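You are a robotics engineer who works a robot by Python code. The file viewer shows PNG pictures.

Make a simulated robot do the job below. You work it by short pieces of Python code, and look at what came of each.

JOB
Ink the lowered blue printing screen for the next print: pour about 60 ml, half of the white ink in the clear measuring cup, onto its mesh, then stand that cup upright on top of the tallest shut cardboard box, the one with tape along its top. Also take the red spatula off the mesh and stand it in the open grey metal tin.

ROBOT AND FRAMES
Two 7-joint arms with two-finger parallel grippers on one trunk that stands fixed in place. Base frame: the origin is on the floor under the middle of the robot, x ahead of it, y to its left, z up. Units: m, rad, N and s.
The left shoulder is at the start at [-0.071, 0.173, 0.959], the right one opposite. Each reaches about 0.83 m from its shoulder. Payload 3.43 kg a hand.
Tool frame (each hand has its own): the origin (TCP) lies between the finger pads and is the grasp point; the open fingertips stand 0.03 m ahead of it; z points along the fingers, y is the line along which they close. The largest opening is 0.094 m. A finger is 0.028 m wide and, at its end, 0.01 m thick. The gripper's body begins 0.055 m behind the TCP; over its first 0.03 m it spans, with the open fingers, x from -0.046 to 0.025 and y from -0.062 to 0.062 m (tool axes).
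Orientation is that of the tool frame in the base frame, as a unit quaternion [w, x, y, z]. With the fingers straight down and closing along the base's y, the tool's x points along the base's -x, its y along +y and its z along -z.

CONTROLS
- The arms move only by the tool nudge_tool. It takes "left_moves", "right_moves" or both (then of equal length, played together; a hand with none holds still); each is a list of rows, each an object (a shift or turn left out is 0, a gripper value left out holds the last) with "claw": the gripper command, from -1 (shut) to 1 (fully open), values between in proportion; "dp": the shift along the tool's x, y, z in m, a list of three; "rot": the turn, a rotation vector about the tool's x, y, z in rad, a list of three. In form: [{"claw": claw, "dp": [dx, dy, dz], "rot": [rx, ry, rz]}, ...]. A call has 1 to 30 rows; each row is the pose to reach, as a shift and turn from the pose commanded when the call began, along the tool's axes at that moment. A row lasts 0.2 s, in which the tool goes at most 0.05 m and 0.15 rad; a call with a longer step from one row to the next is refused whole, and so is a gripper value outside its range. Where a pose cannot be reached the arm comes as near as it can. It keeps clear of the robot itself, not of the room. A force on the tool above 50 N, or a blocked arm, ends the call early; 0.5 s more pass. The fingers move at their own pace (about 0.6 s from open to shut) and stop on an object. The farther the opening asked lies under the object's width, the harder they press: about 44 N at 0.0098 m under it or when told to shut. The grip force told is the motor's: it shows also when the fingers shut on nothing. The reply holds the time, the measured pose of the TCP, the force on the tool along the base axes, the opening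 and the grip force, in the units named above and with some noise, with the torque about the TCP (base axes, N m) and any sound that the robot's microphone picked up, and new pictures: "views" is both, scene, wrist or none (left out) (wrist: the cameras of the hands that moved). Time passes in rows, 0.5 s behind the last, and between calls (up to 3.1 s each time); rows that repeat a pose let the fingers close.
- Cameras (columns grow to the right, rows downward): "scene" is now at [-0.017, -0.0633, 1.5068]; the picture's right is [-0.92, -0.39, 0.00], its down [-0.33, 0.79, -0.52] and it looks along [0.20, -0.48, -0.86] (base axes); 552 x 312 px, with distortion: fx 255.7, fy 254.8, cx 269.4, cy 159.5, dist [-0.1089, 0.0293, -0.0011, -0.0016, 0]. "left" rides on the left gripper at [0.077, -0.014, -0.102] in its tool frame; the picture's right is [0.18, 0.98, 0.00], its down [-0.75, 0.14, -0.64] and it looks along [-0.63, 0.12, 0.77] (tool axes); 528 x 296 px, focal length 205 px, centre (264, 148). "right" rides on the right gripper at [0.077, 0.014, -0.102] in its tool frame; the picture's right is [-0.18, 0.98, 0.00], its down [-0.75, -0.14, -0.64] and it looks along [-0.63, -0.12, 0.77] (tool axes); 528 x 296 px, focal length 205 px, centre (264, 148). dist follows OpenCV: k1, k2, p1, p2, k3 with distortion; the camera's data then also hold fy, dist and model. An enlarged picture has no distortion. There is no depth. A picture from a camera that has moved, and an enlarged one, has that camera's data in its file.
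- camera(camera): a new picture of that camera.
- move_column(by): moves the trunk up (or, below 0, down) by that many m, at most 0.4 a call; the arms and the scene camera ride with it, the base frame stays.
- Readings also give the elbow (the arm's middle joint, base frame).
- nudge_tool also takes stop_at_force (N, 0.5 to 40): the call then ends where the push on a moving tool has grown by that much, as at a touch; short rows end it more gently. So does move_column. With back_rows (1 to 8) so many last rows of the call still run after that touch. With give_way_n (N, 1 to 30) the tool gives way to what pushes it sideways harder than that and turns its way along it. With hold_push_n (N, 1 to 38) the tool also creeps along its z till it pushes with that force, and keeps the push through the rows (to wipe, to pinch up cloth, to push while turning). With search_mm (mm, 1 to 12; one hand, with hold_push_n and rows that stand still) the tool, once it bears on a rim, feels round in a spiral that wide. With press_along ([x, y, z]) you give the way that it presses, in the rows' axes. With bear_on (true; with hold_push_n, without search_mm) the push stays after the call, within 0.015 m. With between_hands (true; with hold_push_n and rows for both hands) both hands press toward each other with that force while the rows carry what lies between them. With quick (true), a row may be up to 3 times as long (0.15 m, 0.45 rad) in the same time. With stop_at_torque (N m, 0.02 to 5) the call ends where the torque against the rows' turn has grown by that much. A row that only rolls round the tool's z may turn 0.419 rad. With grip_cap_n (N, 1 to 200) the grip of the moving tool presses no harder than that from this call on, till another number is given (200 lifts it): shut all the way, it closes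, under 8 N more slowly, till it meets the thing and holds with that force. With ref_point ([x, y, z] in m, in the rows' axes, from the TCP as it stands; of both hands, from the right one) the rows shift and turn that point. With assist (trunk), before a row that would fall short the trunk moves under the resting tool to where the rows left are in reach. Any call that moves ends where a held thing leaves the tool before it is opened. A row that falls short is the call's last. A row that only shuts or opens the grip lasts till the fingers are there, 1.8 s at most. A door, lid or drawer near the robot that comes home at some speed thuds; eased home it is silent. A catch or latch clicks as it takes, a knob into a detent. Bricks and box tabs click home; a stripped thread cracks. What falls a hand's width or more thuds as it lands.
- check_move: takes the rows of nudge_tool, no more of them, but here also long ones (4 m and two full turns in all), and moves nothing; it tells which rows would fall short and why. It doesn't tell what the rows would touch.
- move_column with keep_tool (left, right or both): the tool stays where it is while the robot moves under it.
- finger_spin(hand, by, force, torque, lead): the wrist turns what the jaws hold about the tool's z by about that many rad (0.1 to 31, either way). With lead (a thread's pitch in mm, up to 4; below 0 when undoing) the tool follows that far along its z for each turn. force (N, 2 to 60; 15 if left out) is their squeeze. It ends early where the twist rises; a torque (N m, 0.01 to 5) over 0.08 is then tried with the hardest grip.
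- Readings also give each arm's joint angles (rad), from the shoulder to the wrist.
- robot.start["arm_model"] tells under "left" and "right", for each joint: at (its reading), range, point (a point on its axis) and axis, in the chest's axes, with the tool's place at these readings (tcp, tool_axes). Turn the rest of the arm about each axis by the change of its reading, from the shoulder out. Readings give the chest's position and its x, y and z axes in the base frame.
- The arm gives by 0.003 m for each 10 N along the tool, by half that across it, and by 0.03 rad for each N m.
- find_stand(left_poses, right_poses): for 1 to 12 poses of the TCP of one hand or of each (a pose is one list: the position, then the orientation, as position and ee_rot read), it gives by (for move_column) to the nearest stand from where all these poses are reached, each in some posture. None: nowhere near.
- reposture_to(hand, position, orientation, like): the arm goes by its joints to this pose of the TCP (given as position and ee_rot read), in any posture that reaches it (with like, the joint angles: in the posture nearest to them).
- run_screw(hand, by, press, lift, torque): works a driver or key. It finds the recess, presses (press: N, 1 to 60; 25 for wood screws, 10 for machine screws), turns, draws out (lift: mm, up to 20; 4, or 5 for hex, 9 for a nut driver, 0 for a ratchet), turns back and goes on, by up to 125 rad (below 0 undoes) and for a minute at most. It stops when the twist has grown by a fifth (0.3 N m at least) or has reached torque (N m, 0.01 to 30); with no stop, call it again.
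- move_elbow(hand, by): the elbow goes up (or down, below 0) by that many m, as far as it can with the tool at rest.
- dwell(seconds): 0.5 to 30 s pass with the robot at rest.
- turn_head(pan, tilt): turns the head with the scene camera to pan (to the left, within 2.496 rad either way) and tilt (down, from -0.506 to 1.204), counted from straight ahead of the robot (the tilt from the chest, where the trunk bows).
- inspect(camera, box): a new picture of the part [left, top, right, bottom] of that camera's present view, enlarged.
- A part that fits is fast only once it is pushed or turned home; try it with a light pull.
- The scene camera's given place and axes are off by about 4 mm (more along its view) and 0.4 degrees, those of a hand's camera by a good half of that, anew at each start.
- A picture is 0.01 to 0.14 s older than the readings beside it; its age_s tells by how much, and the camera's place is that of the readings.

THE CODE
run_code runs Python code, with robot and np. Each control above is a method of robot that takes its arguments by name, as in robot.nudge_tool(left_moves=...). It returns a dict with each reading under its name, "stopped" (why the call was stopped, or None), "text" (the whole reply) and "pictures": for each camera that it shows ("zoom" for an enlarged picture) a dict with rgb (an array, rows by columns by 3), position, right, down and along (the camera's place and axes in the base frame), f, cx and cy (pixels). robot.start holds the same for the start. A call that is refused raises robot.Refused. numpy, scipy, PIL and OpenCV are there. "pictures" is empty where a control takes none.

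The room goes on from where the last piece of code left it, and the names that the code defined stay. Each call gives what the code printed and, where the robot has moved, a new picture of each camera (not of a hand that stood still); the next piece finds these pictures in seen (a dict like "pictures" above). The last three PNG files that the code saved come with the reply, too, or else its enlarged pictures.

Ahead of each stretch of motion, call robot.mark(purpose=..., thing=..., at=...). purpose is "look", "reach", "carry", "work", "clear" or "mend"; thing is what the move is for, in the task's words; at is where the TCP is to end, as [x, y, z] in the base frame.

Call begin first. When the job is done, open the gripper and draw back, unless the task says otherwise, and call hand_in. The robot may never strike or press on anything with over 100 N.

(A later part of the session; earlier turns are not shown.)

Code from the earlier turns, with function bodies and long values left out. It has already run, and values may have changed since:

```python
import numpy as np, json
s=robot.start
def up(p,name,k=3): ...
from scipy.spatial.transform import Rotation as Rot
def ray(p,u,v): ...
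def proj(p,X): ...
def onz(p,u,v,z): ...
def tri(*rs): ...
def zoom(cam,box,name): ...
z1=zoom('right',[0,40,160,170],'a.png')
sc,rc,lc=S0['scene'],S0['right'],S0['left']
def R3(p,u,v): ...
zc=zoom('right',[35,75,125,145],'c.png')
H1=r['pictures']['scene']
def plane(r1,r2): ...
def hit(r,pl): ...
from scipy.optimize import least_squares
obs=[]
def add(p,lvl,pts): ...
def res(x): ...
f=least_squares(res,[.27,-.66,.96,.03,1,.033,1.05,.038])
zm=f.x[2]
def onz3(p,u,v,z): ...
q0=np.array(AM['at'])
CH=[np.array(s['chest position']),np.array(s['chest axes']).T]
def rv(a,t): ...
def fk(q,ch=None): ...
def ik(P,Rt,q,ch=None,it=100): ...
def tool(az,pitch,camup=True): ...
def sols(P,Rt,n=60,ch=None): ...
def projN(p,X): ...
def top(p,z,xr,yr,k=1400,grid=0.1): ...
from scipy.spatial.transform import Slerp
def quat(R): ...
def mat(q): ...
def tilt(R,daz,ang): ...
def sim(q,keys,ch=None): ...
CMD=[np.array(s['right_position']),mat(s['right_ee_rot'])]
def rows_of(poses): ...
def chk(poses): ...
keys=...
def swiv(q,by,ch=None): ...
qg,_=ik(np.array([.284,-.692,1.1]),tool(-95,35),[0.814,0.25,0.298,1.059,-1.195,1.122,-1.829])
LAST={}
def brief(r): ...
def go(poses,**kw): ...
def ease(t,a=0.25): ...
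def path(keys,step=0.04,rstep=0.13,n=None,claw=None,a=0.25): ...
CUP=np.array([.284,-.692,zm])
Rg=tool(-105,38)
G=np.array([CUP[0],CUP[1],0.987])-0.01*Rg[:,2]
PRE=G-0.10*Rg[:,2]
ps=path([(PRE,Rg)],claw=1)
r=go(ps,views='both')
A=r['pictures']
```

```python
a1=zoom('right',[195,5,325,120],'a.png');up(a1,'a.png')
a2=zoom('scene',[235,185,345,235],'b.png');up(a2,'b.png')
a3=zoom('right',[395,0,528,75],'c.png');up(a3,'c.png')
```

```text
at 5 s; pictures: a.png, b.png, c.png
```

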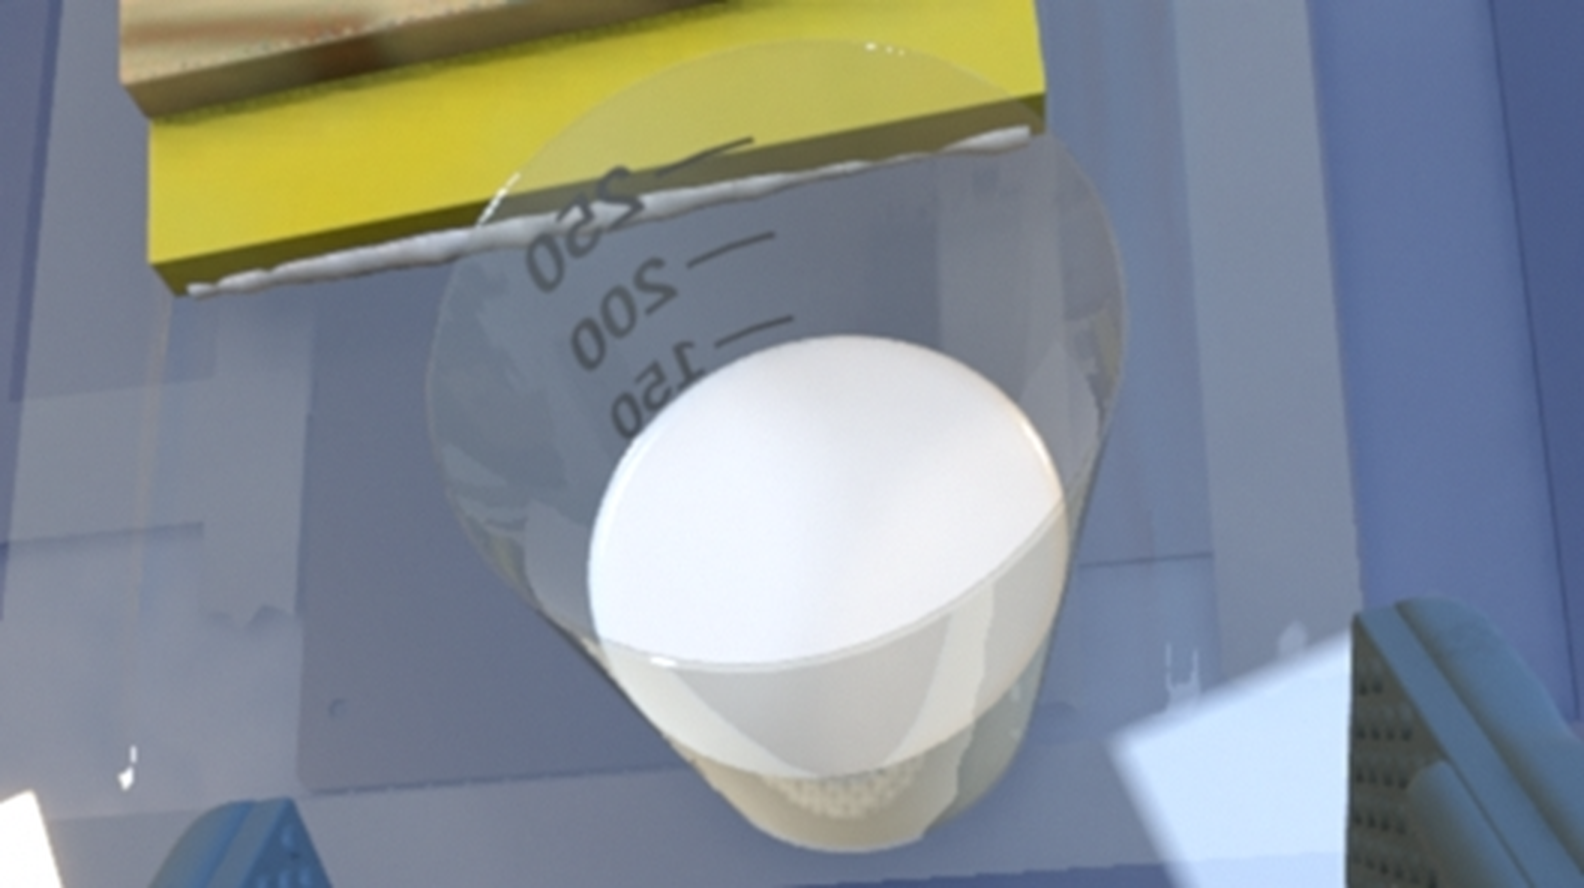

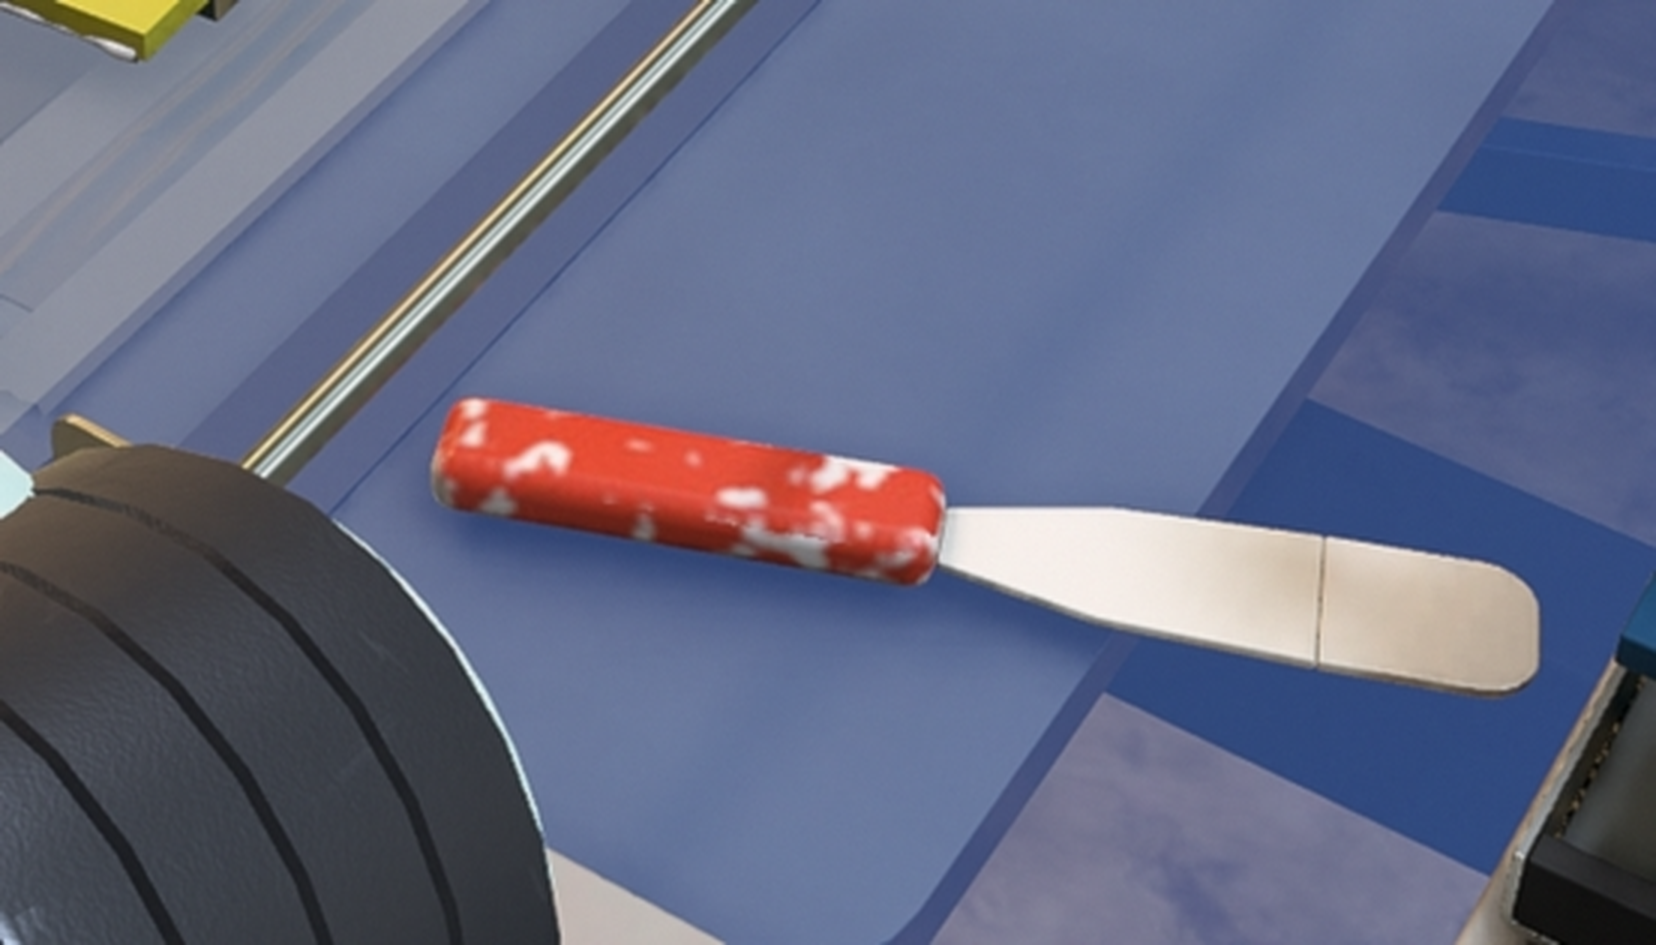

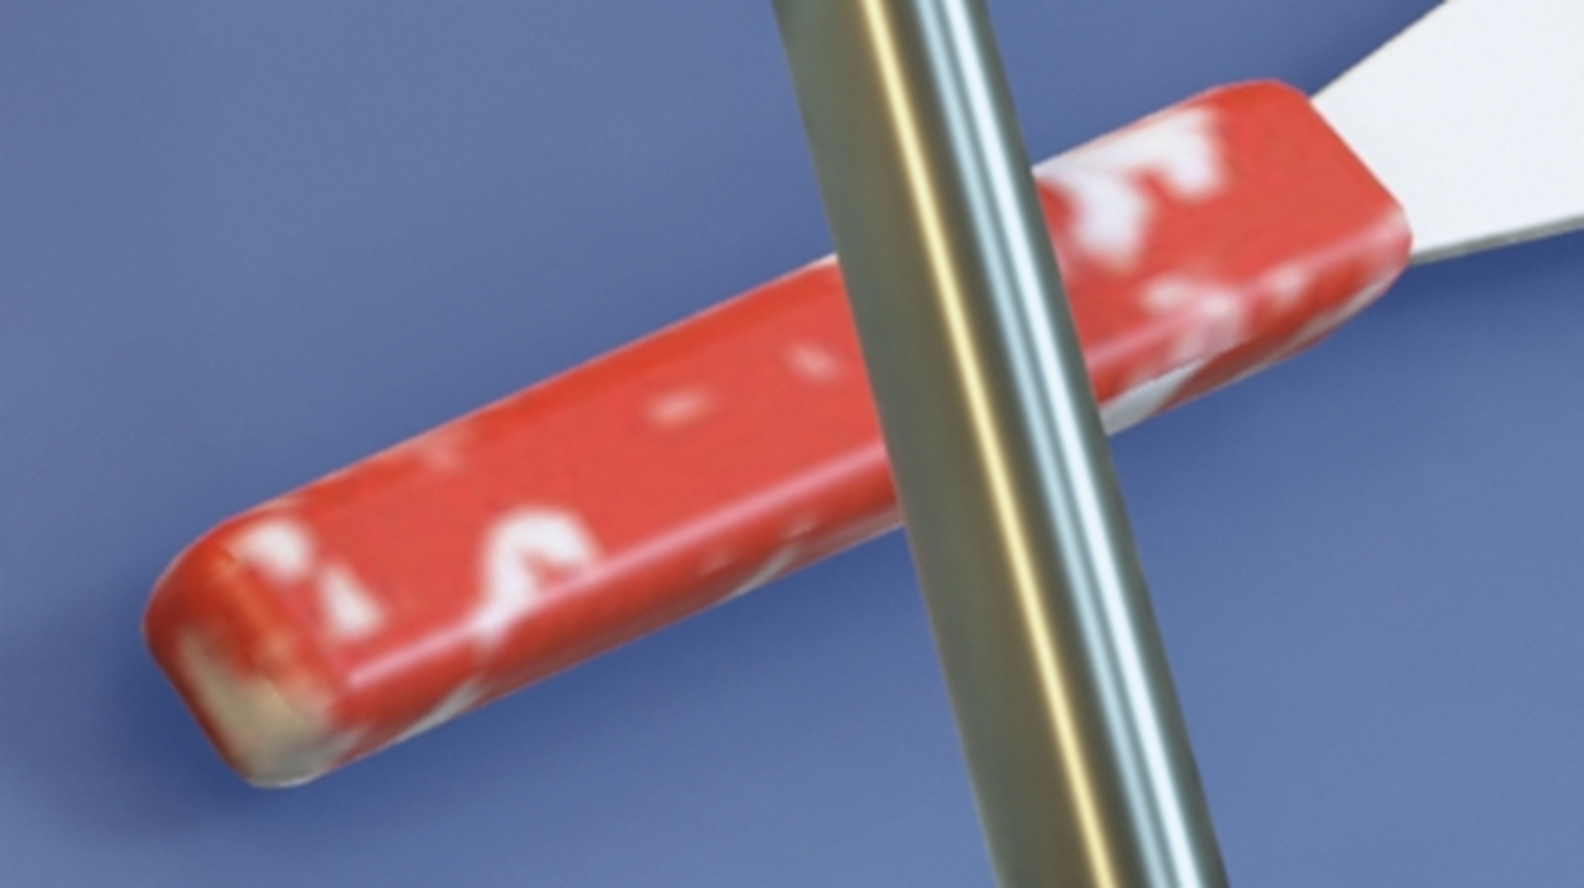

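```python
obs=obs[:31]
add(a1,2,[(427,390),(445,290),(500,192),(600,105),(720,52),(820,40),(900,49),(1000,93),(1080,175),(1125,300),(1110,420),(1060,510),(950,610),(850,655),(740,671),(660,664),(530,598),(455,500)])
add(a1,1,[(589,580),(610,485),(680,398),(760,352),(850,336),(950,358),(1030,425),(1067,520),(1050,620),(990,705),(900,762),(810,777),(720,762),(640,708)])
add(a1,0,[(740,815),(790,843),(850,852),(910,842),(960,815),(1005,770)])
f=least_squares(res,f.x);print(f.x.round(4).tolist(),np.std(f.fun))
print('marks')
for a_,b_ in [((378,497),(752,139)),((447,580),(660,173)),((571,396),(793,318)),((627,470),(716,343)),((480,445),(774,235))]:
    X,e=tri(R3(zc,*a_),R3(a1,*b_));print(X.round(4).tolist(),np.hypot(*(X[:2]-f.x[:2])),e)
print('sq corner',tri(R3(zc,686,882),R3(a1,152,264)),tri(R3(zc,720,848),R3(a1,178,295)))
print('hole',tri(R3(zc,1178,742),R3(a1,338,708)))
for a_,b_ in [((640,444),(678,406)),((693,458),(811,360)),((474,407),(275,545)),((474,435),(348,605)),((826,478),(1112,228))]:
    print('handle',tri(R3(a2,*a_),R3(a3,*b_)))
pl=plane(R3(a3,882,0),R3(a3,1112,886));print('rod',hit(R3(a2,270,470),pl),hit(R3(a2,728,0),pl),hit(R3(A['scene'],950,437),pl))
Ar=A['right']
pl=plane(R3(z1,725,0),R3(z1,958,840));print('inner top',hit(R3(Ar,292,440),pl),hit(R3(Ar,800,416),pl),hit(R3(Ar,1280,391),pl))
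pl=plane(R3(z1,892,0),R3(z1,1040,720));print('outer top',hit(R3(Ar,198,533),pl),hit(R3(Ar,800,520),pl),hit(R3(Ar,1040,512),pl))
print('clamp plate', tri(R3(rc,228,80),R3(Ar,1392,336)))
```

```text
[0.2857, -0.6969, 0.9363, 0.0315, 0.9733, 0.0345, 1.0185, 0.0408] 0.0004710912420580485
marks
[0.275, -0.7372, 1.0039] 0.041608820097659295 [0.0001157154437528839, 0.00011571544375284839]
[0.2877, -0.7378, 1.0047] 0.04091931587784901 [0.00022284677784612154, 0.00022284677784636483]
[0.276, -0.7326, 0.9757] 0.036922966789512957 [0.00022607658413777314, 0.00022607658413780128]
[0.2878, -0.7339, 0.976] 0.03704827390225797 [0.00020268605169994081, 0.00020268605170007872]
[0.2756, -0.7346, 0.9897] 0.039034074181553025 [0.00010944311928136913, 0.00010944311928138336]
sq corner (array([ 0.372, -0.82 ,  0.95 ]), [0.0006330584803986814, 0.0006330584803988336]) (array([ 0.372, -0.823,  0.939]), [0.0004909896970978079, 0.0004909896970975536])
hole (array([ 0.372, -0.735,  0.929]), [0.0007122591683095792, 0.00071225916830944])
handle (array([ 0.078, -0.661,  0.953]), [0.000563306170269149, 0.0005633061702693936])
handle (array([ 0.066, -0.66 ,  0.953]), [0.0007529223755356925, 0.0007529223755356204])
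handle (array([ 0.115, -0.665,  0.953]), [0.0007793293400071626, 0.0007793293400073308])
handle (array([ 0.113, -0.656,  0.953]), [0.0007676177379358776, 0.0007676177379357865])
handle (array([ 0.038, -0.66 ,  0.953]), [0.0005690291574668579, 0.0005690291574666936])
rod [ 0.137 -0.583  1.01 ] [ 0.076 -0.743  1.01 ] [-0.014 -0.983  1.012]
inner top [ 0.497 -0.702  0.974] [ 0.31  -0.63   0.972] [ 0.167 -0.576  0.97 ]
outer top [ 0.541 -0.681  0.976] [ 0.323 -0.597  0.974] [ 0.251 -0.57   0.971]
clamp plate (array([ 0.17 , -0.577,  1.019]), [0.00042071535592400354, 0.0004207153559243114])
at 5 s; pictures: none, as the robot has not moved
```

```python
zm=0.9363;CUP=np.array([.2857,-.6969,zm])
G=np.array([CUP[0],CUP[1],0.984])-0.01*Rg[:,2]
robot.mark(purpose="reach",thing="clear measuring cup",at=[float(v) for v in G])
ps=path([(G,Rg)],n=7,claw=1,a=0.35)+[(G,Rg,-1)]
r=go(ps,views='both',grip_cap_n=25);B=r['pictures']
b1=zoom('right',[150,45,385,195],'a.png');up(b1,'a.png')
```

```text
err mm [ 1.1  1.2 -0.9] deg [-0.1   0.09 -0.04]
stopped None; clock 8.1; right_position [0.2888, -0.6881, 0.9893]; right_ee_rot [-0.349, -0.547, 0.713, -0.267]; right_force [-0.9, -0.9, 1.9]; right_moment [-0.04, 0.01, -0.02]; right_width 0.0762; right_gripper_force 24.8; right_joint angles [0.665, 0.391, 0.077, 1.141, -1.192, 1.126, -1.532]; right_elbow [0.0938, -0.3581, 1.1722]; chest position [-0.1007, -0.0004, 0.9649]; 
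  >> right joints allow a turn about the tool's z of: [4.538, -1.396]
at 8 s; pictures: scene, right, a.png
```

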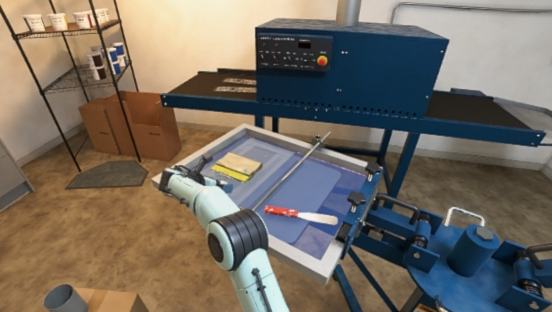

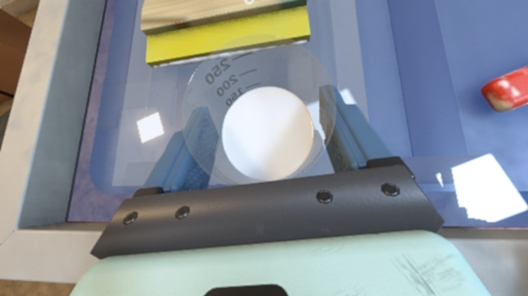

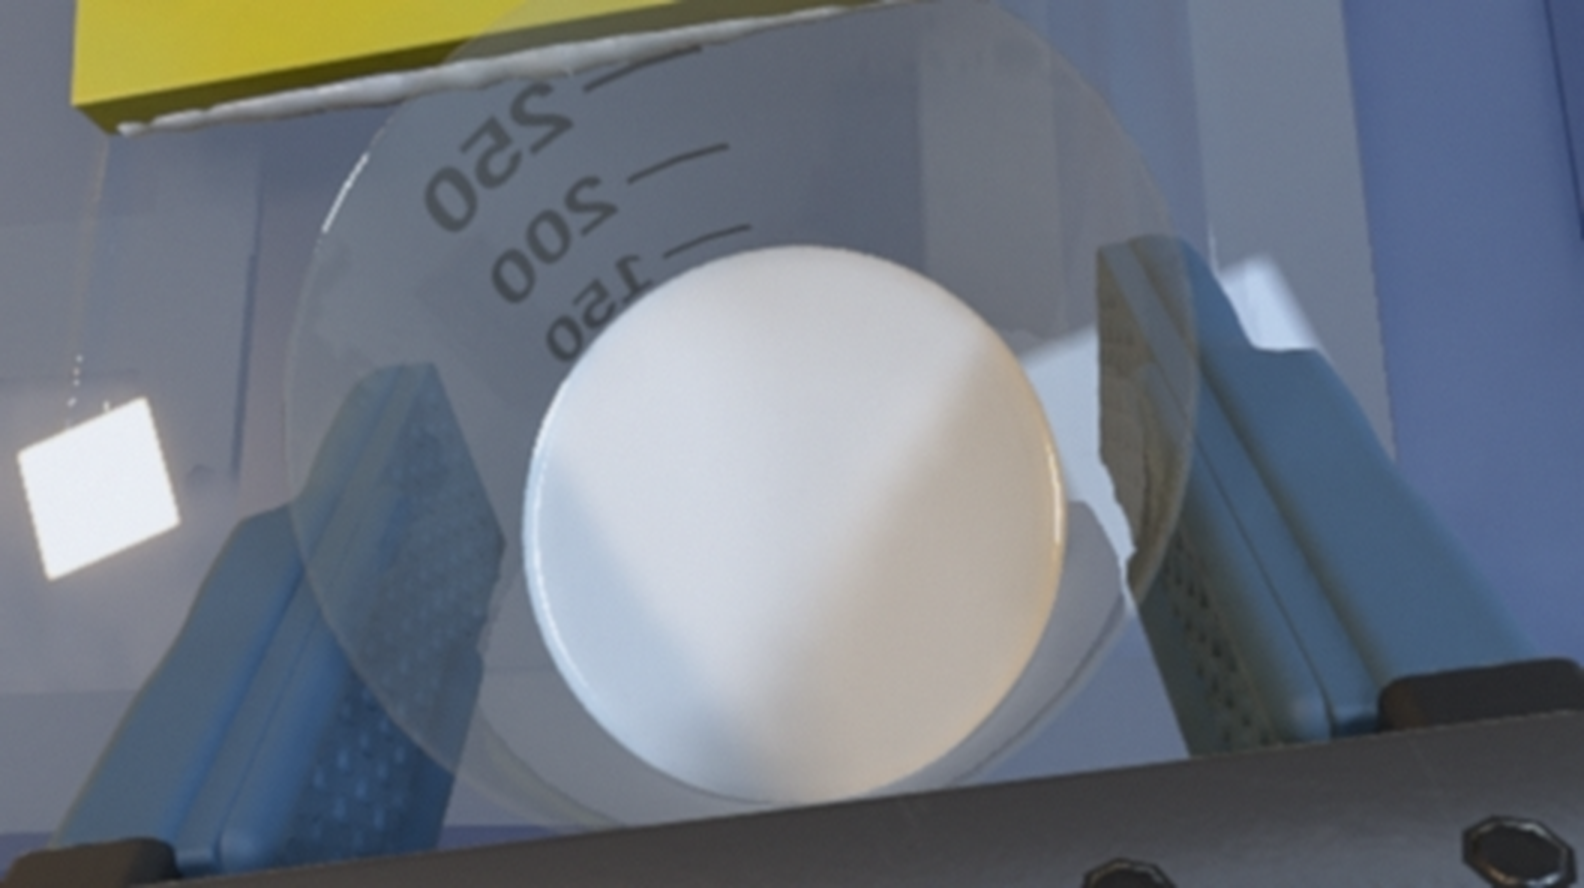

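```python
nb=len(obs)
rimB=[(286,420),(297,310),(325,230),(368,155),(440,60),(1000,14),(1100,100),(1170,225),(1198,370),(1185,490),(1135,610),(1050,715),(330,630),(400,730),(500,810)]
inkB=[(524,530),(545,420),(600,335),(700,265),(800,245),(900,268),(990,335),(1045,415),(1067,520),(1050,620),(1000,710),(920,778),(700,793),(620,750),(555,660)]
add(b1,2,rimB);add(b1,1,inkB)
f=least_squares(res,f.x);print(f.x.round(4).tolist(),np.std(f.fun),np.array(f.fun[nb:])*1000)
for a_,b_,c_ in [((378,497),(752,139),(701,48)),((447,580),(660,173),(585,92)),((480,445),(774,235),(728,146)),((571,396),(793,318),(750,227)),((627,470),(716,343),(665,257))]:
    X,e=tri(R3(zc,*a_),R3(a1,*b_),R3(b1,*c_));print(X.round(4).tolist(),np.hypot(*(X[:2]-f.x[:2])),np.array(e)*1000)
def vol_tilt(th,r0,r1,h,head=0):
    z=(np.arange(400)+.5)/400*h;r=r0+(r1-r0)*z/h;th=np.radians(th)
    x0=r1-((h-z)*np.cos(th)+head)/np.sin(th);c=np.clip(x0/r,-1,1)
    return float((r*r*(np.arccos(c)-c*np.sqrt(1-c*c))).sum()*h/400*1e6)
def vol_up(l,r0,r1,h):
    r=r0+(r1-r0)*l/h;return np.pi*l*(r0*r0+r0*r+r*r)/3*1e6
for g,l in (((.0300,.040,.080),.035),((.029,.039,.082),.038),((.0305,.0408,.082),.037)):
    print(g,round(vol_up(l,*g)),[(t,round(vol_tilt(t,*g))) for t in (45,48,50,52,55,58,60,62,64,66,68,70)])
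```

```text
[0.2863, -0.6966, 0.9358, 0.031, 0.9733, 0.0343, 1.0186, 0.0405] 0.0009936122099056838 [-0.754 -0.603 -0.619 -0.637  0.424 -2.22  -2.368 -2.449 -1.88  -1.178 -0.503  0.072  0.558  1.237  1.935 -0.447 -0.385 -0.28  -0.126 -0.451 -1.612 -2.79
 -2.509 -1.835 -0.777  0.659  1.986  2.161  1.876  0.302]
[0.2755, -0.7371, 1.0036] 0.04191373319681817 [0.68  0.545 1.201]
[0.2882, -0.737, 1.005] 0.0404694035340618 [0.964 0.463 1.418]
[0.2761, -0.7346, 0.9895] 0.0393063883211676 [0.674 0.537 1.19 ]
[0.2766, -0.7321, 0.9757] 0.03683651012009653 [0.912 0.48  1.374]
[0.2882, -0.7325, 0.977] 0.03592324356320546 [0.93  0.354 1.214]
(0.03, 0.04, 0.08) 114 [(45, 142), (48, 126), (50, 116), (52, 105), (55, 89), (58, 75), (60, 65), (62, 57), (64, 48), (66, 41), (68, 34), (70, 27)]
(0.029, 0.039, 0.082) 117 [(45, 143), (48, 129), (50, 119), (52, 108), (55, 93), (58, 78), (60, 68), (62, 59), (64, 51), (66, 43), (68, 36), (70, 29)]
(0.0305, 0.0408, 0.082) 125 [(45, 151), (48, 135), (50, 124), (52, 112), (55, 95), (58, 80), (60, 70), (62, 61), (64, 52), (66, 44), (68, 36), (70, 29)]
at 8 s; pictures: none, as the robot has not moved
```

```python
Pm,Rm=np.array(r['right_position']),mat(r['right_ee_rot'])
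# cup in the hand after closing
ob=obs[nb:]
def res2(x):
    out=[]
    for (o,d),l in ob:
        z=(0,.9733,1.0185)[l];P=o+d*(z-o[2])/d[2];out.append(np.hypot(P[0]-x[3*l-3],P[1]-x[3*l-2])-x[3*l-1])
    return out
f2=least_squares(res2,[.286,-.697,.034,.286,-.697,.04]);print(f2.x.round(4).tolist(),np.std(f2.fun))
print('knobs',tri(R3(sc,1209,263),R3(H1,1070,592)),tri(R3(sc,1288,180),R3(H1,1119,501)))
print('back inner corners',onz3(H1,963,781,.97),onz3(H1,1003,715,.97),onz3(H1,1098,530,zm))
cupT=Rm.T@(np.array([f2.x[0],f2.x[1],zm])-Pm)  # base centre in tool frame
RcT=Rm.T.copy()                                  # cup axes in tool frame
ang=np.linspace(0,2*np.pi,16,endpoint=False)
cup_pts=np.vstack([np.c_[rr*np.cos(ang),rr*np.sin(ang),np.full(16,h)] for rr,h in((.031,0),(.034,.027),(.037,.055),(.041,.082))])@RcT.T+cupT
def boxp(x,y,z,n=5): return np.array([[a,b,c] for a in np.linspace(*x,n) for b in np.linspace(*y,n+2) for c in np.linspace(*z,n)])
hand_pts=np.vstack([boxp((-.046,.028),(-.066,.066),(-.055,-.12)),boxp((.06,.1),(-.01,.04),(-.085,-.13),3)]+[np.c_[.05*np.cos(ang),.05*np.sin(ang),np.full(16,h)] for h in(-.13,-.16,-.19,-.22,-.25)])
fing=boxp((-.014,.014),(-.058,.058),(-.055,.03))
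U=np.array([.933,-.36,0]);V=np.array([-.36,-.933,0]);O=onz3(H1,963,781,.97);O[2]=0
def seg(P,a,b):
    a,b=np.array(a),np.array(b);t=np.clip((P-a)@(b-a)/((b-a)@(b-a)),0,1);return np.linalg.norm(P-a-t[:,None]*(b-a),axis=1)
def bx(Q,lo,hi): return np.linalg.norm(np.maximum(0,np.maximum(np.array(lo)-Q,Q-np.array(hi))),axis=1)
def clear(P,spat=True):
    Q=np.c_[(P-O)@U,(P-O)@V,P[:,2]]
    d={'rod':seg(P,[.155,-.535,1.01],[-.03,-1.02,1.012]).min()-.005,'near':bx(Q,[-.035,-.037,.9],[.63,0,.974]).min(),'back':bx(Q,[-.06,0,.9],[0.005,.5,.995]).min(),
       'knob':min(np.linalg.norm(P-[-.152,-.68,1.025],axis=1).min(),np.linalg.norm(P-[-.22,-.85,1.025],axis=1).min())-.027,
       'clamp':bx(Q,[.19,-.04,.9],[.255,.01,1.025]).min(),'mesh':P[:,2].min()-zm}
    if spat:d['spat']=seg(P,[.12,-.66,.945],[.02,-.66,.945]).min()-.012
    return d
print('clamp uv',(np.array([.17,-.577,0])-O)@U,(np.array([.17,-.577,0])-O)@V)
def pour_pose(lip,az,daz,th):
    R0=tool(az,38);R=tilt(R0,daz,th)
    d=np.array([np.cos(np.radians(daz)),np.sin(np.radians(daz)),0])
    lipT=cupT+R0.T@(d*.0405+[0,0,.082])
    return np.array(lip)-R@lipT,R
qn=np.array(r['right_joint angles'])
for lip in ([-.06,-.79,1.01],[-.07,-.785,1.0],[-.04,-.79,1.04]):
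  for az,rel in((-110,60),(-125,60),(-125,75),(-140,60),(-140,75),(-80,60),(-70,50)):
    P,R=pour_pose(lip,az,az-rel,63);c=clear(np.vstack([cup_pts,hand_pts,fing])@R.T+P);k=min(c,key=c.get)
    q,e=ik(P,R,[1.3,.15,.05,1.4,-1,.6,-1]);print(lip,az,rel,k,round(c[k],3),q,round(e,3))
```

```text
[0.2877, -0.6956, 0.0341, 0.2877, -0.6956, 0.0399] 0.0007469025402126948
knobs (array([-0.144, -0.64 ,  1.066]), [0.0001015957533760648, 0.00010159575337606586]) (array([-0.217, -0.845,  1.035]), [0.0013089698933722164, 0.0013089698933721912])
back inner corners [-0.067 -0.487  0.97 ] [-0.099 -0.565  0.97 ] [-0.219 -0.919  0.936]
clamp uv 0.2537649 -0.001551300000000018
[-0.06, -0.79, 1.01] -110 60 rod 0.009 [ 2.251  0.211  0.598  1.379  0.998  0.808 -3.002] 0.003
[-0.06, -0.79, 1.01] -125 60 rod 0.007 [ 2.01   0.13   0.377  1.456  0.973  0.578 -2.769] 0.0
[-0.06, -0.79, 1.01] -125 75 rod 0.01 [ 2.247  0.103  0.716  1.631 -1.472 -0.202 -0.346] 0.0
[-0.06, -0.79, 1.01] -140 60 rod 0.011 [ 1.889  0.118  0.354  1.448  0.499  0.375 -2.136] 0.0
[-0.06, -0.79, 1.01] -140 75 rod 0.007 [ 1.331  0.103 -0.158  1.571 -1.081  0.072 -0.526] 0.0
[-0.06, -0.79, 1.01] -80 60 knob 0.002 [ 2.251  0.65   0.964  0.762  0.462  1.351 -3.002] 0.027
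[-0.06, -0.79, 1.01] -70 50 knob 0.002 [ 2.119  0.816  1.223  0.414  0.029  1.729 -3.001] 0.0
[-0.07, -0.785, 1.0] -110 60 knob 0.006 [ 2.251  0.221  0.586  1.384  0.989  0.816 -3.002] 0.011
[-0.07, -0.785, 1.0] -125 60 rod 0.014 [ 2.031  0.127  0.373  1.502  1.049  0.577 -2.858] 0.0
[-0.07, -0.785, 1.0] -125 75 rod 0.016 [ 2.048  0.089  0.469  1.673 -1.322 -0.26  -0.479] 0.0
[-0.07, -0.785, 1.0] -140 60 rod 0.016 [ 1.943  0.112  0.386  1.498  0.607  0.35  -2.253] 0.0
[-0.07, -0.785, 1.0] -140 75 rod 0.014 [ 0.852  0.125 -0.717  1.618 -1.191 -0.024 -0.36 ] 0.0
[-0.07, -0.785, 1.0] -80 60 knob -0.012 [ 2.251  0.684  0.983  0.736  0.426  1.373 -3.002] 0.034
[-0.07, -0.785, 1.0] -70 50 knob -0.011 [ 2.234  0.833  1.371  0.567 -0.05   1.653 -3.002] 0.0
[-0.04, -0.79, 1.04] -110 60 rod 0.008 [ 1.914  0.15   0.206  1.329  1.054  0.883 -2.946] 0.0
[-0.04, -0.79, 1.04] -125 60 rod 0.006 [ 1.878  0.1    0.264  1.382  0.863  0.621 -2.61 ] 0.0
[-0.04, -0.79, 1.04] -125 75 rod 0.007 [ 2.251  0.063  0.743  1.566  1.203  0.193 -2.984] 0.0
[-0.04, -0.79, 1.04] -140 60 rod 0.007 [ 1.753  0.096  0.244  1.365  0.364  0.454 -1.971] 0.0
[-0.04, -0.79, 1.04] -140 75 rod 0.006 [ 1.441  0.078  0.012  1.497 -0.768  0.18  -0.855] 0.0
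[-0.04, -0.79, 1.04] -80 60 rod 0.026 [ 2.251  0.551  0.884  0.808  0.579  1.345 -3.002] 0.016
[-0.04, -0.79, 1.04] -70 50 knob 0.034 [ 2.048  0.762  1.094  0.338  0.134  1.774 -2.955] 0.006
at 8 s; pictures: none, as the robot has not moved
```

```python
AZ,DAZ=-135,-195
LIP=np.array([-.066,-.797])
def lipz(th): return float(np.interp(th,[0,15,30,45,52,70],[1.135,1.125,1.095,1.055,1.04,1.03]))
def PP(th): return pour_pose([*LIP,lipz(th)],AZ,DAZ,th)
allp=np.vstack([cup_pts,hand_pts,fing])
q=np.array([1.25,.3,.07,1,-.9,1.1,-1.8])
for th in (0,10,20,30,40,45,50,55,60,65,70):
    P,R=PP(th);c=clear(allp@R.T+P);q,e=ik(P,R,q);print(th,P,{k:round(float(v),3) for k,v in c.items()},q,round(e,4))
lift=(G+[0,0,.075],Rg);mid=(np.array([.2,-.71,1.115]),tool(-112,38))
ps=path([lift,mid,PP(0)],step=0.028,rstep=.08);print(len(ps))
for P,R,_ in ps:
    c=clear(allp@R.T+P);k=min(c,key=c.get);print(P,k,round(c[k],3))
print(chk(ps[::2]+[PP(t) for t in (0,10,20,30,40,45,50,55,60,65,70)])['text'])
```

```text
0 [-0.022 -0.802  1.106] {'rod': 0.054, 'near': 0.219, 'back': 0.122, 'knob': 0.104, 'clamp': 0.18, 'mesh': 0.117, 'spat': 0.153} [ 1.316  0.364  0.071  0.741 -0.793  1.246 -1.954] 0.0
10 [-0.018 -0.803  1.107] {'rod': 0.052, 'near': 0.219, 'back': 0.125, 'knob': 0.109, 'clamp': 0.182, 'mesh': 0.113, 'spat': 0.153} [ 1.386  0.325  0.113  0.772 -0.655  1.177 -1.91 ] 0.0
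20 [-0.015 -0.803  1.103] {'rod': 0.049, 'near': 0.215, 'back': 0.125, 'knob': 0.114, 'clamp': 0.18, 'mesh': 0.105, 'spat': 0.146} [ 1.469  0.273  0.15   0.861 -0.506  1.063 -1.864] 0.0
30 [-0.014 -0.804  1.092] {'rod': 0.041, 'near': 0.206, 'back': 0.12, 'knob': 0.111, 'clamp': 0.174, 'mesh': 0.093, 'spat': 0.132} [ 1.562  0.219  0.182  0.989 -0.337  0.91  -1.842] 0.0
40 [-0.014 -0.804  1.074] {'rod': 0.028, 'near': 0.192, 'back': 0.117, 'knob': 0.091, 'clamp': 0.165, 'mesh': 0.075, 'spat': 0.114} [ 1.661  0.174  0.215  1.138 -0.132  0.733 -1.874] 0.0001
45 [-0.015 -0.804  1.065] {'rod': 0.022, 'near': 0.185, 'back': 0.113, 'knob': 0.082, 'clamp': 0.162, 'mesh': 0.067, 'spat': 0.104} [ 1.714  0.159  0.237  1.206 -0.003  0.649 -1.925] 0.0
50 [-0.016 -0.803  1.059] {'rod': 0.019, 'near': 0.18, 'back': 0.104, 'knob': 0.075, 'clamp': 0.16, 'mesh': 0.059, 'spat': 0.098} [ 1.774  0.147  0.266  1.265  0.15   0.58  -2.006] 0.0
55 [-0.017 -0.803  1.057] {'rod': 0.019, 'near': 0.178, 'back': 0.098, 'knob': 0.069, 'clamp': 0.16, 'mesh': 0.057, 'spat': 0.096} [ 1.842  0.138  0.303  1.309  0.327  0.535 -2.115] 0.0
60 [-0.019 -0.802  1.059] {'rod': 0.021, 'near': 0.177, 'back': 0.094, 'knob': 0.064, 'clamp': 0.162, 'mesh': 0.058, 'spat': 0.096} [ 1.914  0.131  0.343  1.344  0.52   0.512 -2.242] 0.0
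65 [-0.021 -0.802  1.06 ] {'rod': 0.023, 'near': 0.177, 'back': 0.091, 'knob': 0.058, 'clamp': 0.164, 'mesh': 0.059, 'spat': 0.097} [ 1.985  0.127  0.384  1.379  0.725  0.502 -2.381] 0.0
70 [-0.024 -0.801  1.061] {'rod': 0.024, 'near': 0.176, 'back': 0.082, 'knob': 0.051, 'clamp': 0.166, 'mesh': 0.06, 'spat': 0.097} [ 2.051  0.126  0.421  1.414  0.93   0.507 -2.524] 0.0
20
[ 0.288 -0.689  0.994] mesh 0.004
[ 0.288 -0.689  1.004] mesh 0.014
[ 0.288 -0.689  1.02 ] mesh 0.03
[ 0.288 -0.689  1.04 ] near 0.039
[ 0.288 -0.689  1.062] near 0.051
[ 0.28  -0.691  1.08 ] near 0.068
[ 0.256 -0.696  1.098] clamp 0.088
[ 0.225 -0.703  1.111] clamp 0.09
[ 0.197 -0.711  1.115] rod 0.082
[ 0.172 -0.718  1.115] rod 0.068
[ 0.147 -0.727  1.115] rod 0.055
[ 0.122 -0.736  1.115] rod 0.047
[ 0.097 -0.746  1.114] rod 0.045
[ 0.071 -0.757  1.113] rod 0.044
[ 0.045 -0.769  1.112] rod 0.043
[ 0.021 -0.78   1.11 ] rod 0.042
[ 0.002 -0.789  1.109] rod 0.045
[-0.011 -0.796  1.107] rod 0.05
[-0.02  -0.8    1.106] rod 0.053
[-0.022 -0.802  1.106] rod 0.054
every row is in reach
at 8 s; pictures: scene
```

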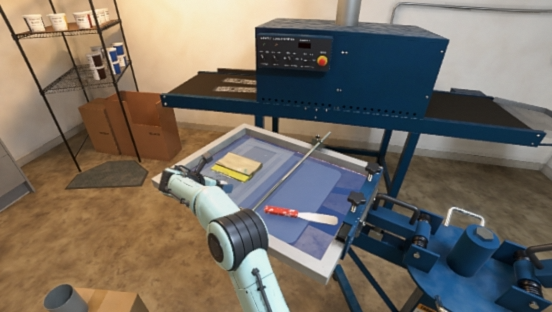

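```python
robot.mark(purpose="carry",thing="clear measuring cup",at=[float(v) for v in PP(0)[0]])
r=go(ps,views='both');C=r['pictures']
c1=zoom('right',[130,30,400,195],'a.png');up(c1,'a.png');up(C['right'],'b.png')
c2=zoom('scene',[250,120,390,230],'c.png');up(c2,'c.png',2)
```

```text
err mm [-1.8 -0.8 -1.5] deg [-0.26  0.02  0.1 ]
stopped None; clock 12.5; right_position [-0.0241, -0.8024, 1.1045]; right_ee_rot [-0.406, -0.344, 0.83, -0.17]; right_force [-0.6, -0.9, -1.4]; right_moment [0.04, 0.01, 0.02]; right_width 0.0759; right_gripper_force 23.5; right_joint angles [1.201, 0.36, -0.148, 0.756, -0.675, 1.206, -1.983]; right_elbow [0.0148, -0.4028, 1.1727]; chest position [-0.1006, -0.0007, 0.9649]; 
  >> right joints allow a turn about the tool's z of: [5.061, -1.047]
at 13 s; pictures: scene, right, a.png, b.png, c.png
```

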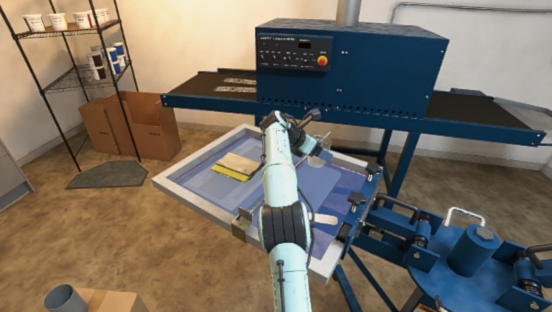

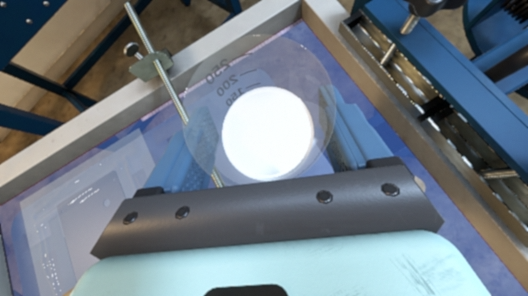

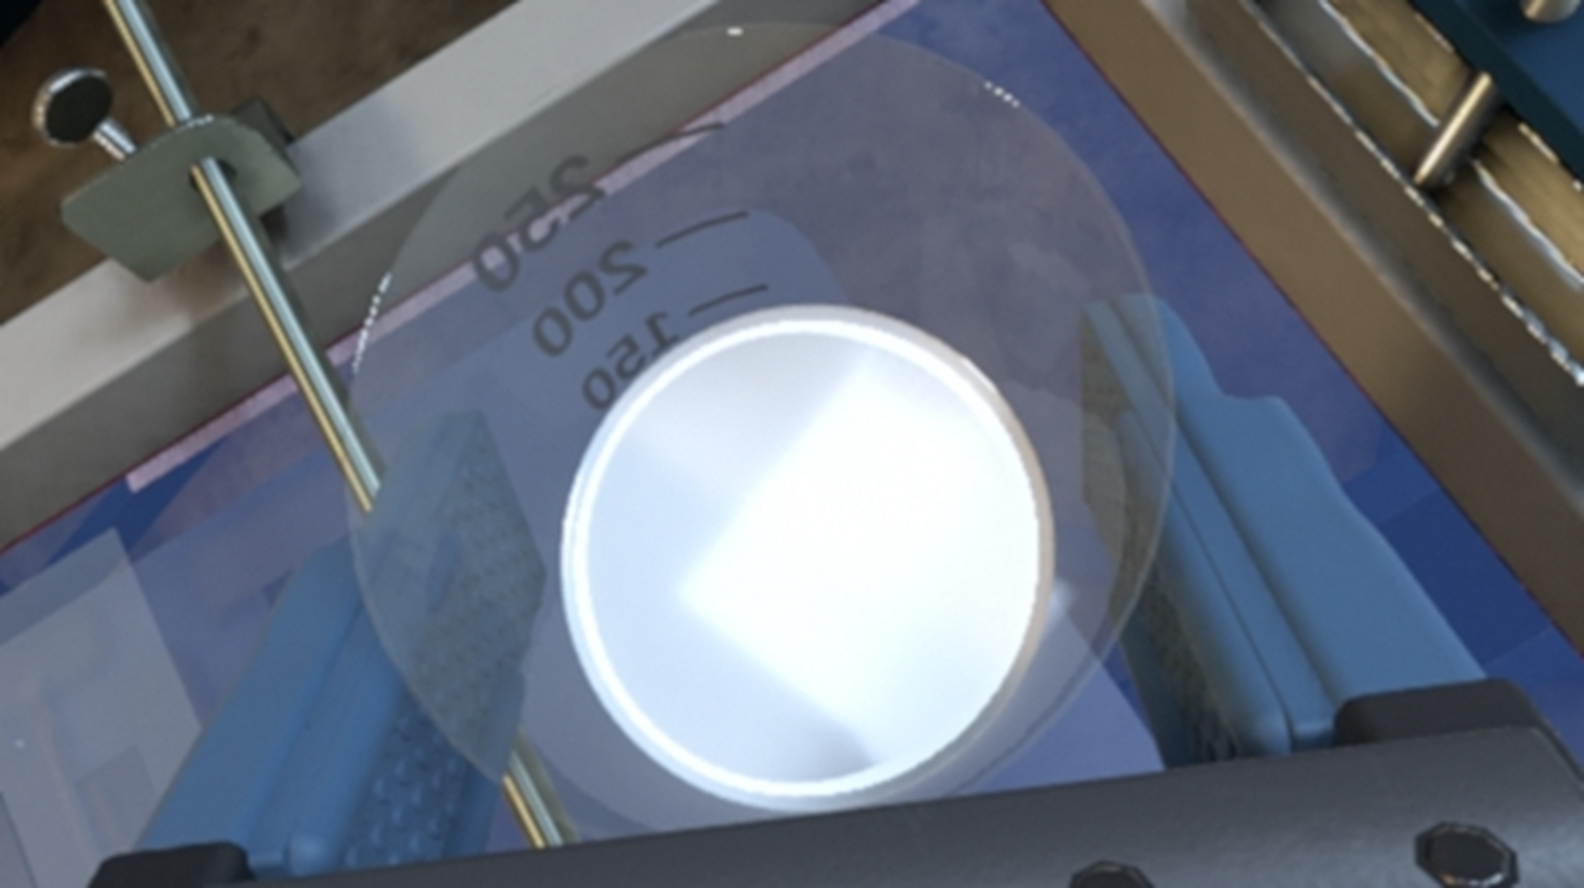

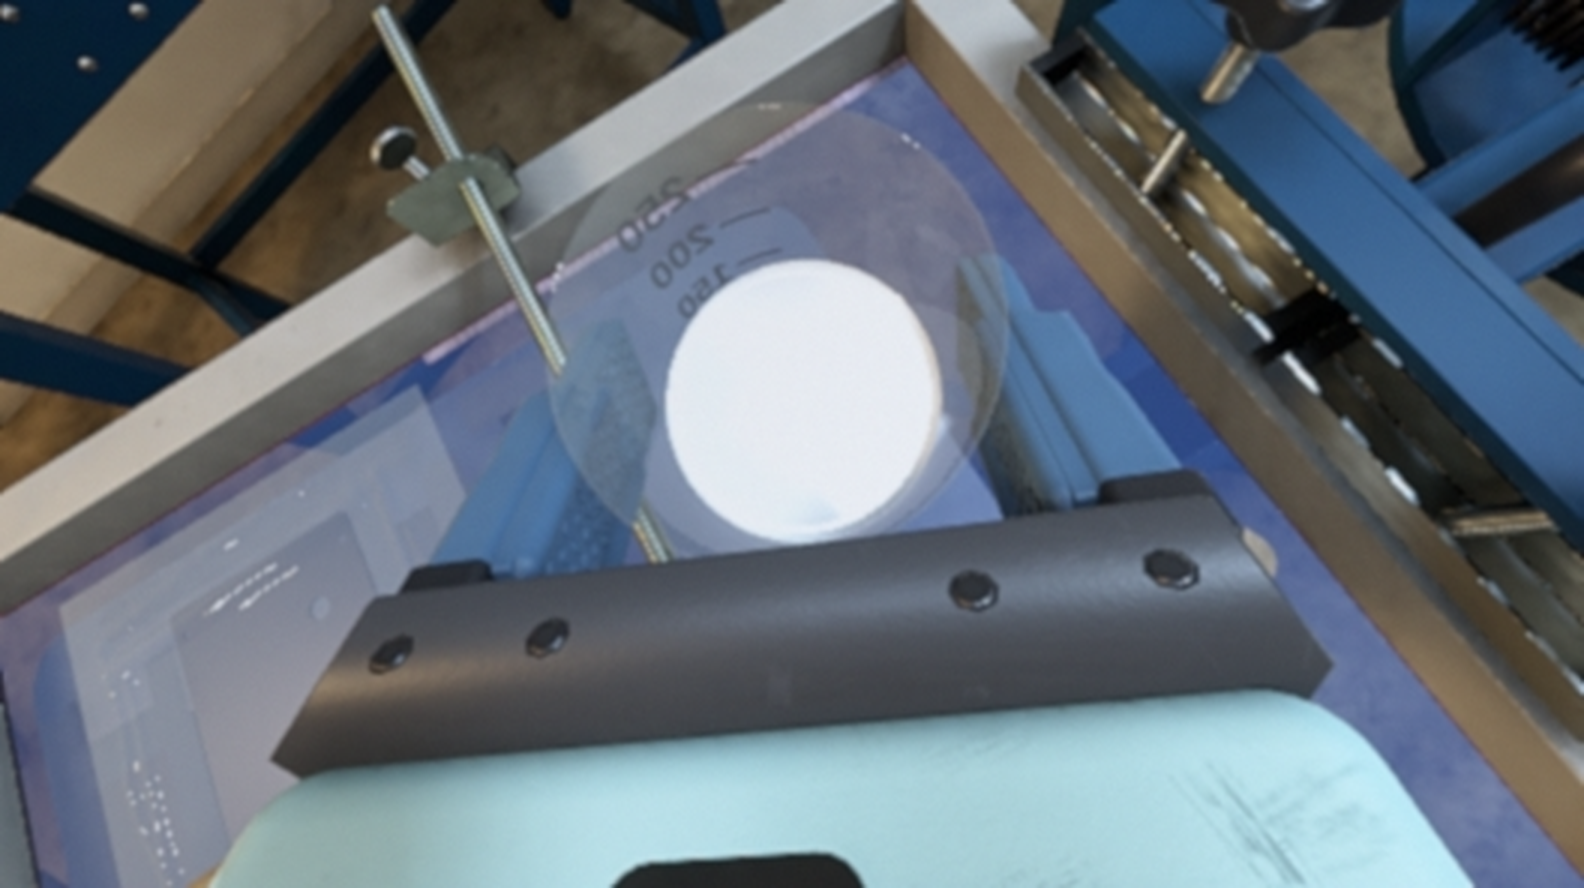

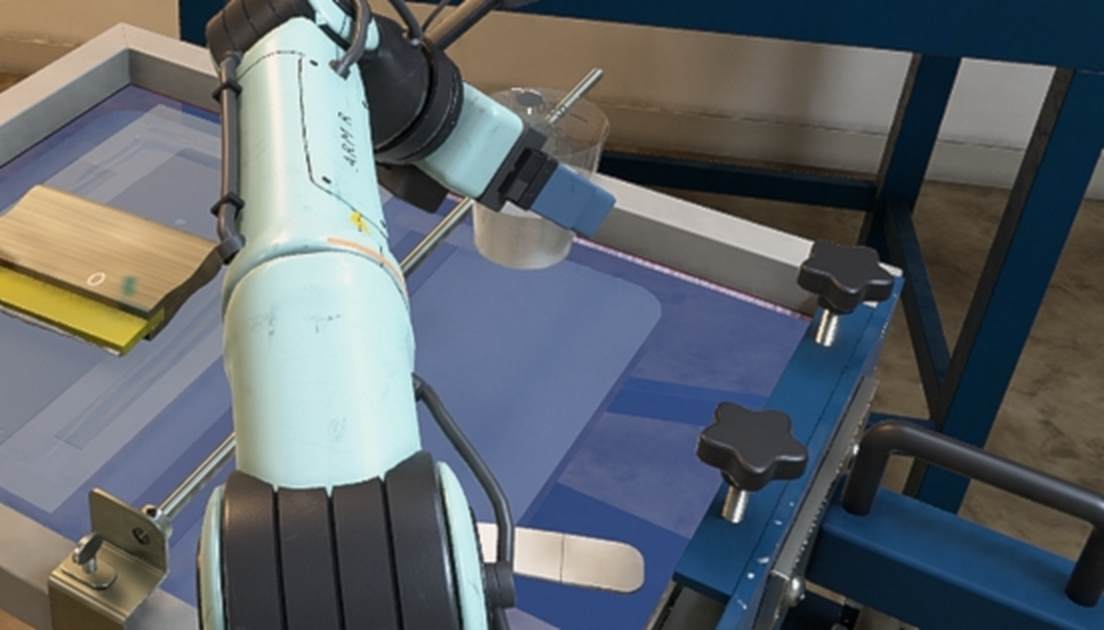

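```python
def R2(p,u,v): return ray(p,(u+.5)/2-.5,(v+.5)/2-.5)
Xs,e=tri(R3(C['right'],1210,97),R2(c2,823,343));print('stem base',Xs,e)
o,d=R2(c2,846,262);print('knob top',o+d*(Xs[1]-o[1])/d[1])
print('rod end',tri(R3(C['right'],381,10),R2(c2,598,72)))
ths=[2,6,12,18,24,30,35,39,42.5,45,47,48.5,50,51,52,53,53.6,54]
ps=[PP(t) for t in ths]
robot.mark(purpose="work",thing="white ink in the clear measuring cup",at=[float(v) for v in PP(62)[0]])
r=go(ps,views='both');D=r['pictures']
d1=zoom('right',[150,20,450,195],'a.png');up(d1,'a.png');up(D['right'],'b.png',2)
d2=zoom('scene',[270,130,390,220],'c.png');up(d2,'c.png',2)
```

```text
stem base [-0.201 -0.776  1.028] [0.0016857201165532826, 0.0016857201165533268]
knob top [-0.199 -0.776  1.084]
rod end (array([-0.066, -1.096,  1.022]), [0.0023772598790256366, 0.002377259879026104])
err mm [-0.7 -0.6  0.1] deg [ 0.17  0.26 -0.03]
stopped None; clock 16.5; right_position [-0.0176, -0.8036, 1.0571]; right_ee_rot [-0.039, -0.186, 0.898, -0.396]; right_force [0.0, 0.5, -2.3]; right_moment [0.03, 0.0, -0.02]; right_width 0.0759; right_gripper_force 23.7; right_joint angles [1.613, 0.136, 0.04, 1.297, 0.374, 0.559, -2.147]; right_elbow [-0.025, -0.3533, 1.2195]; chest position [-0.1005, -0.0006, 0.9649]; 
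  >> right joints allow a turn about the tool's z of: [5.236, -0.873]
at 19 s; pictures: scene, right, a.png, b.png, c.png
```

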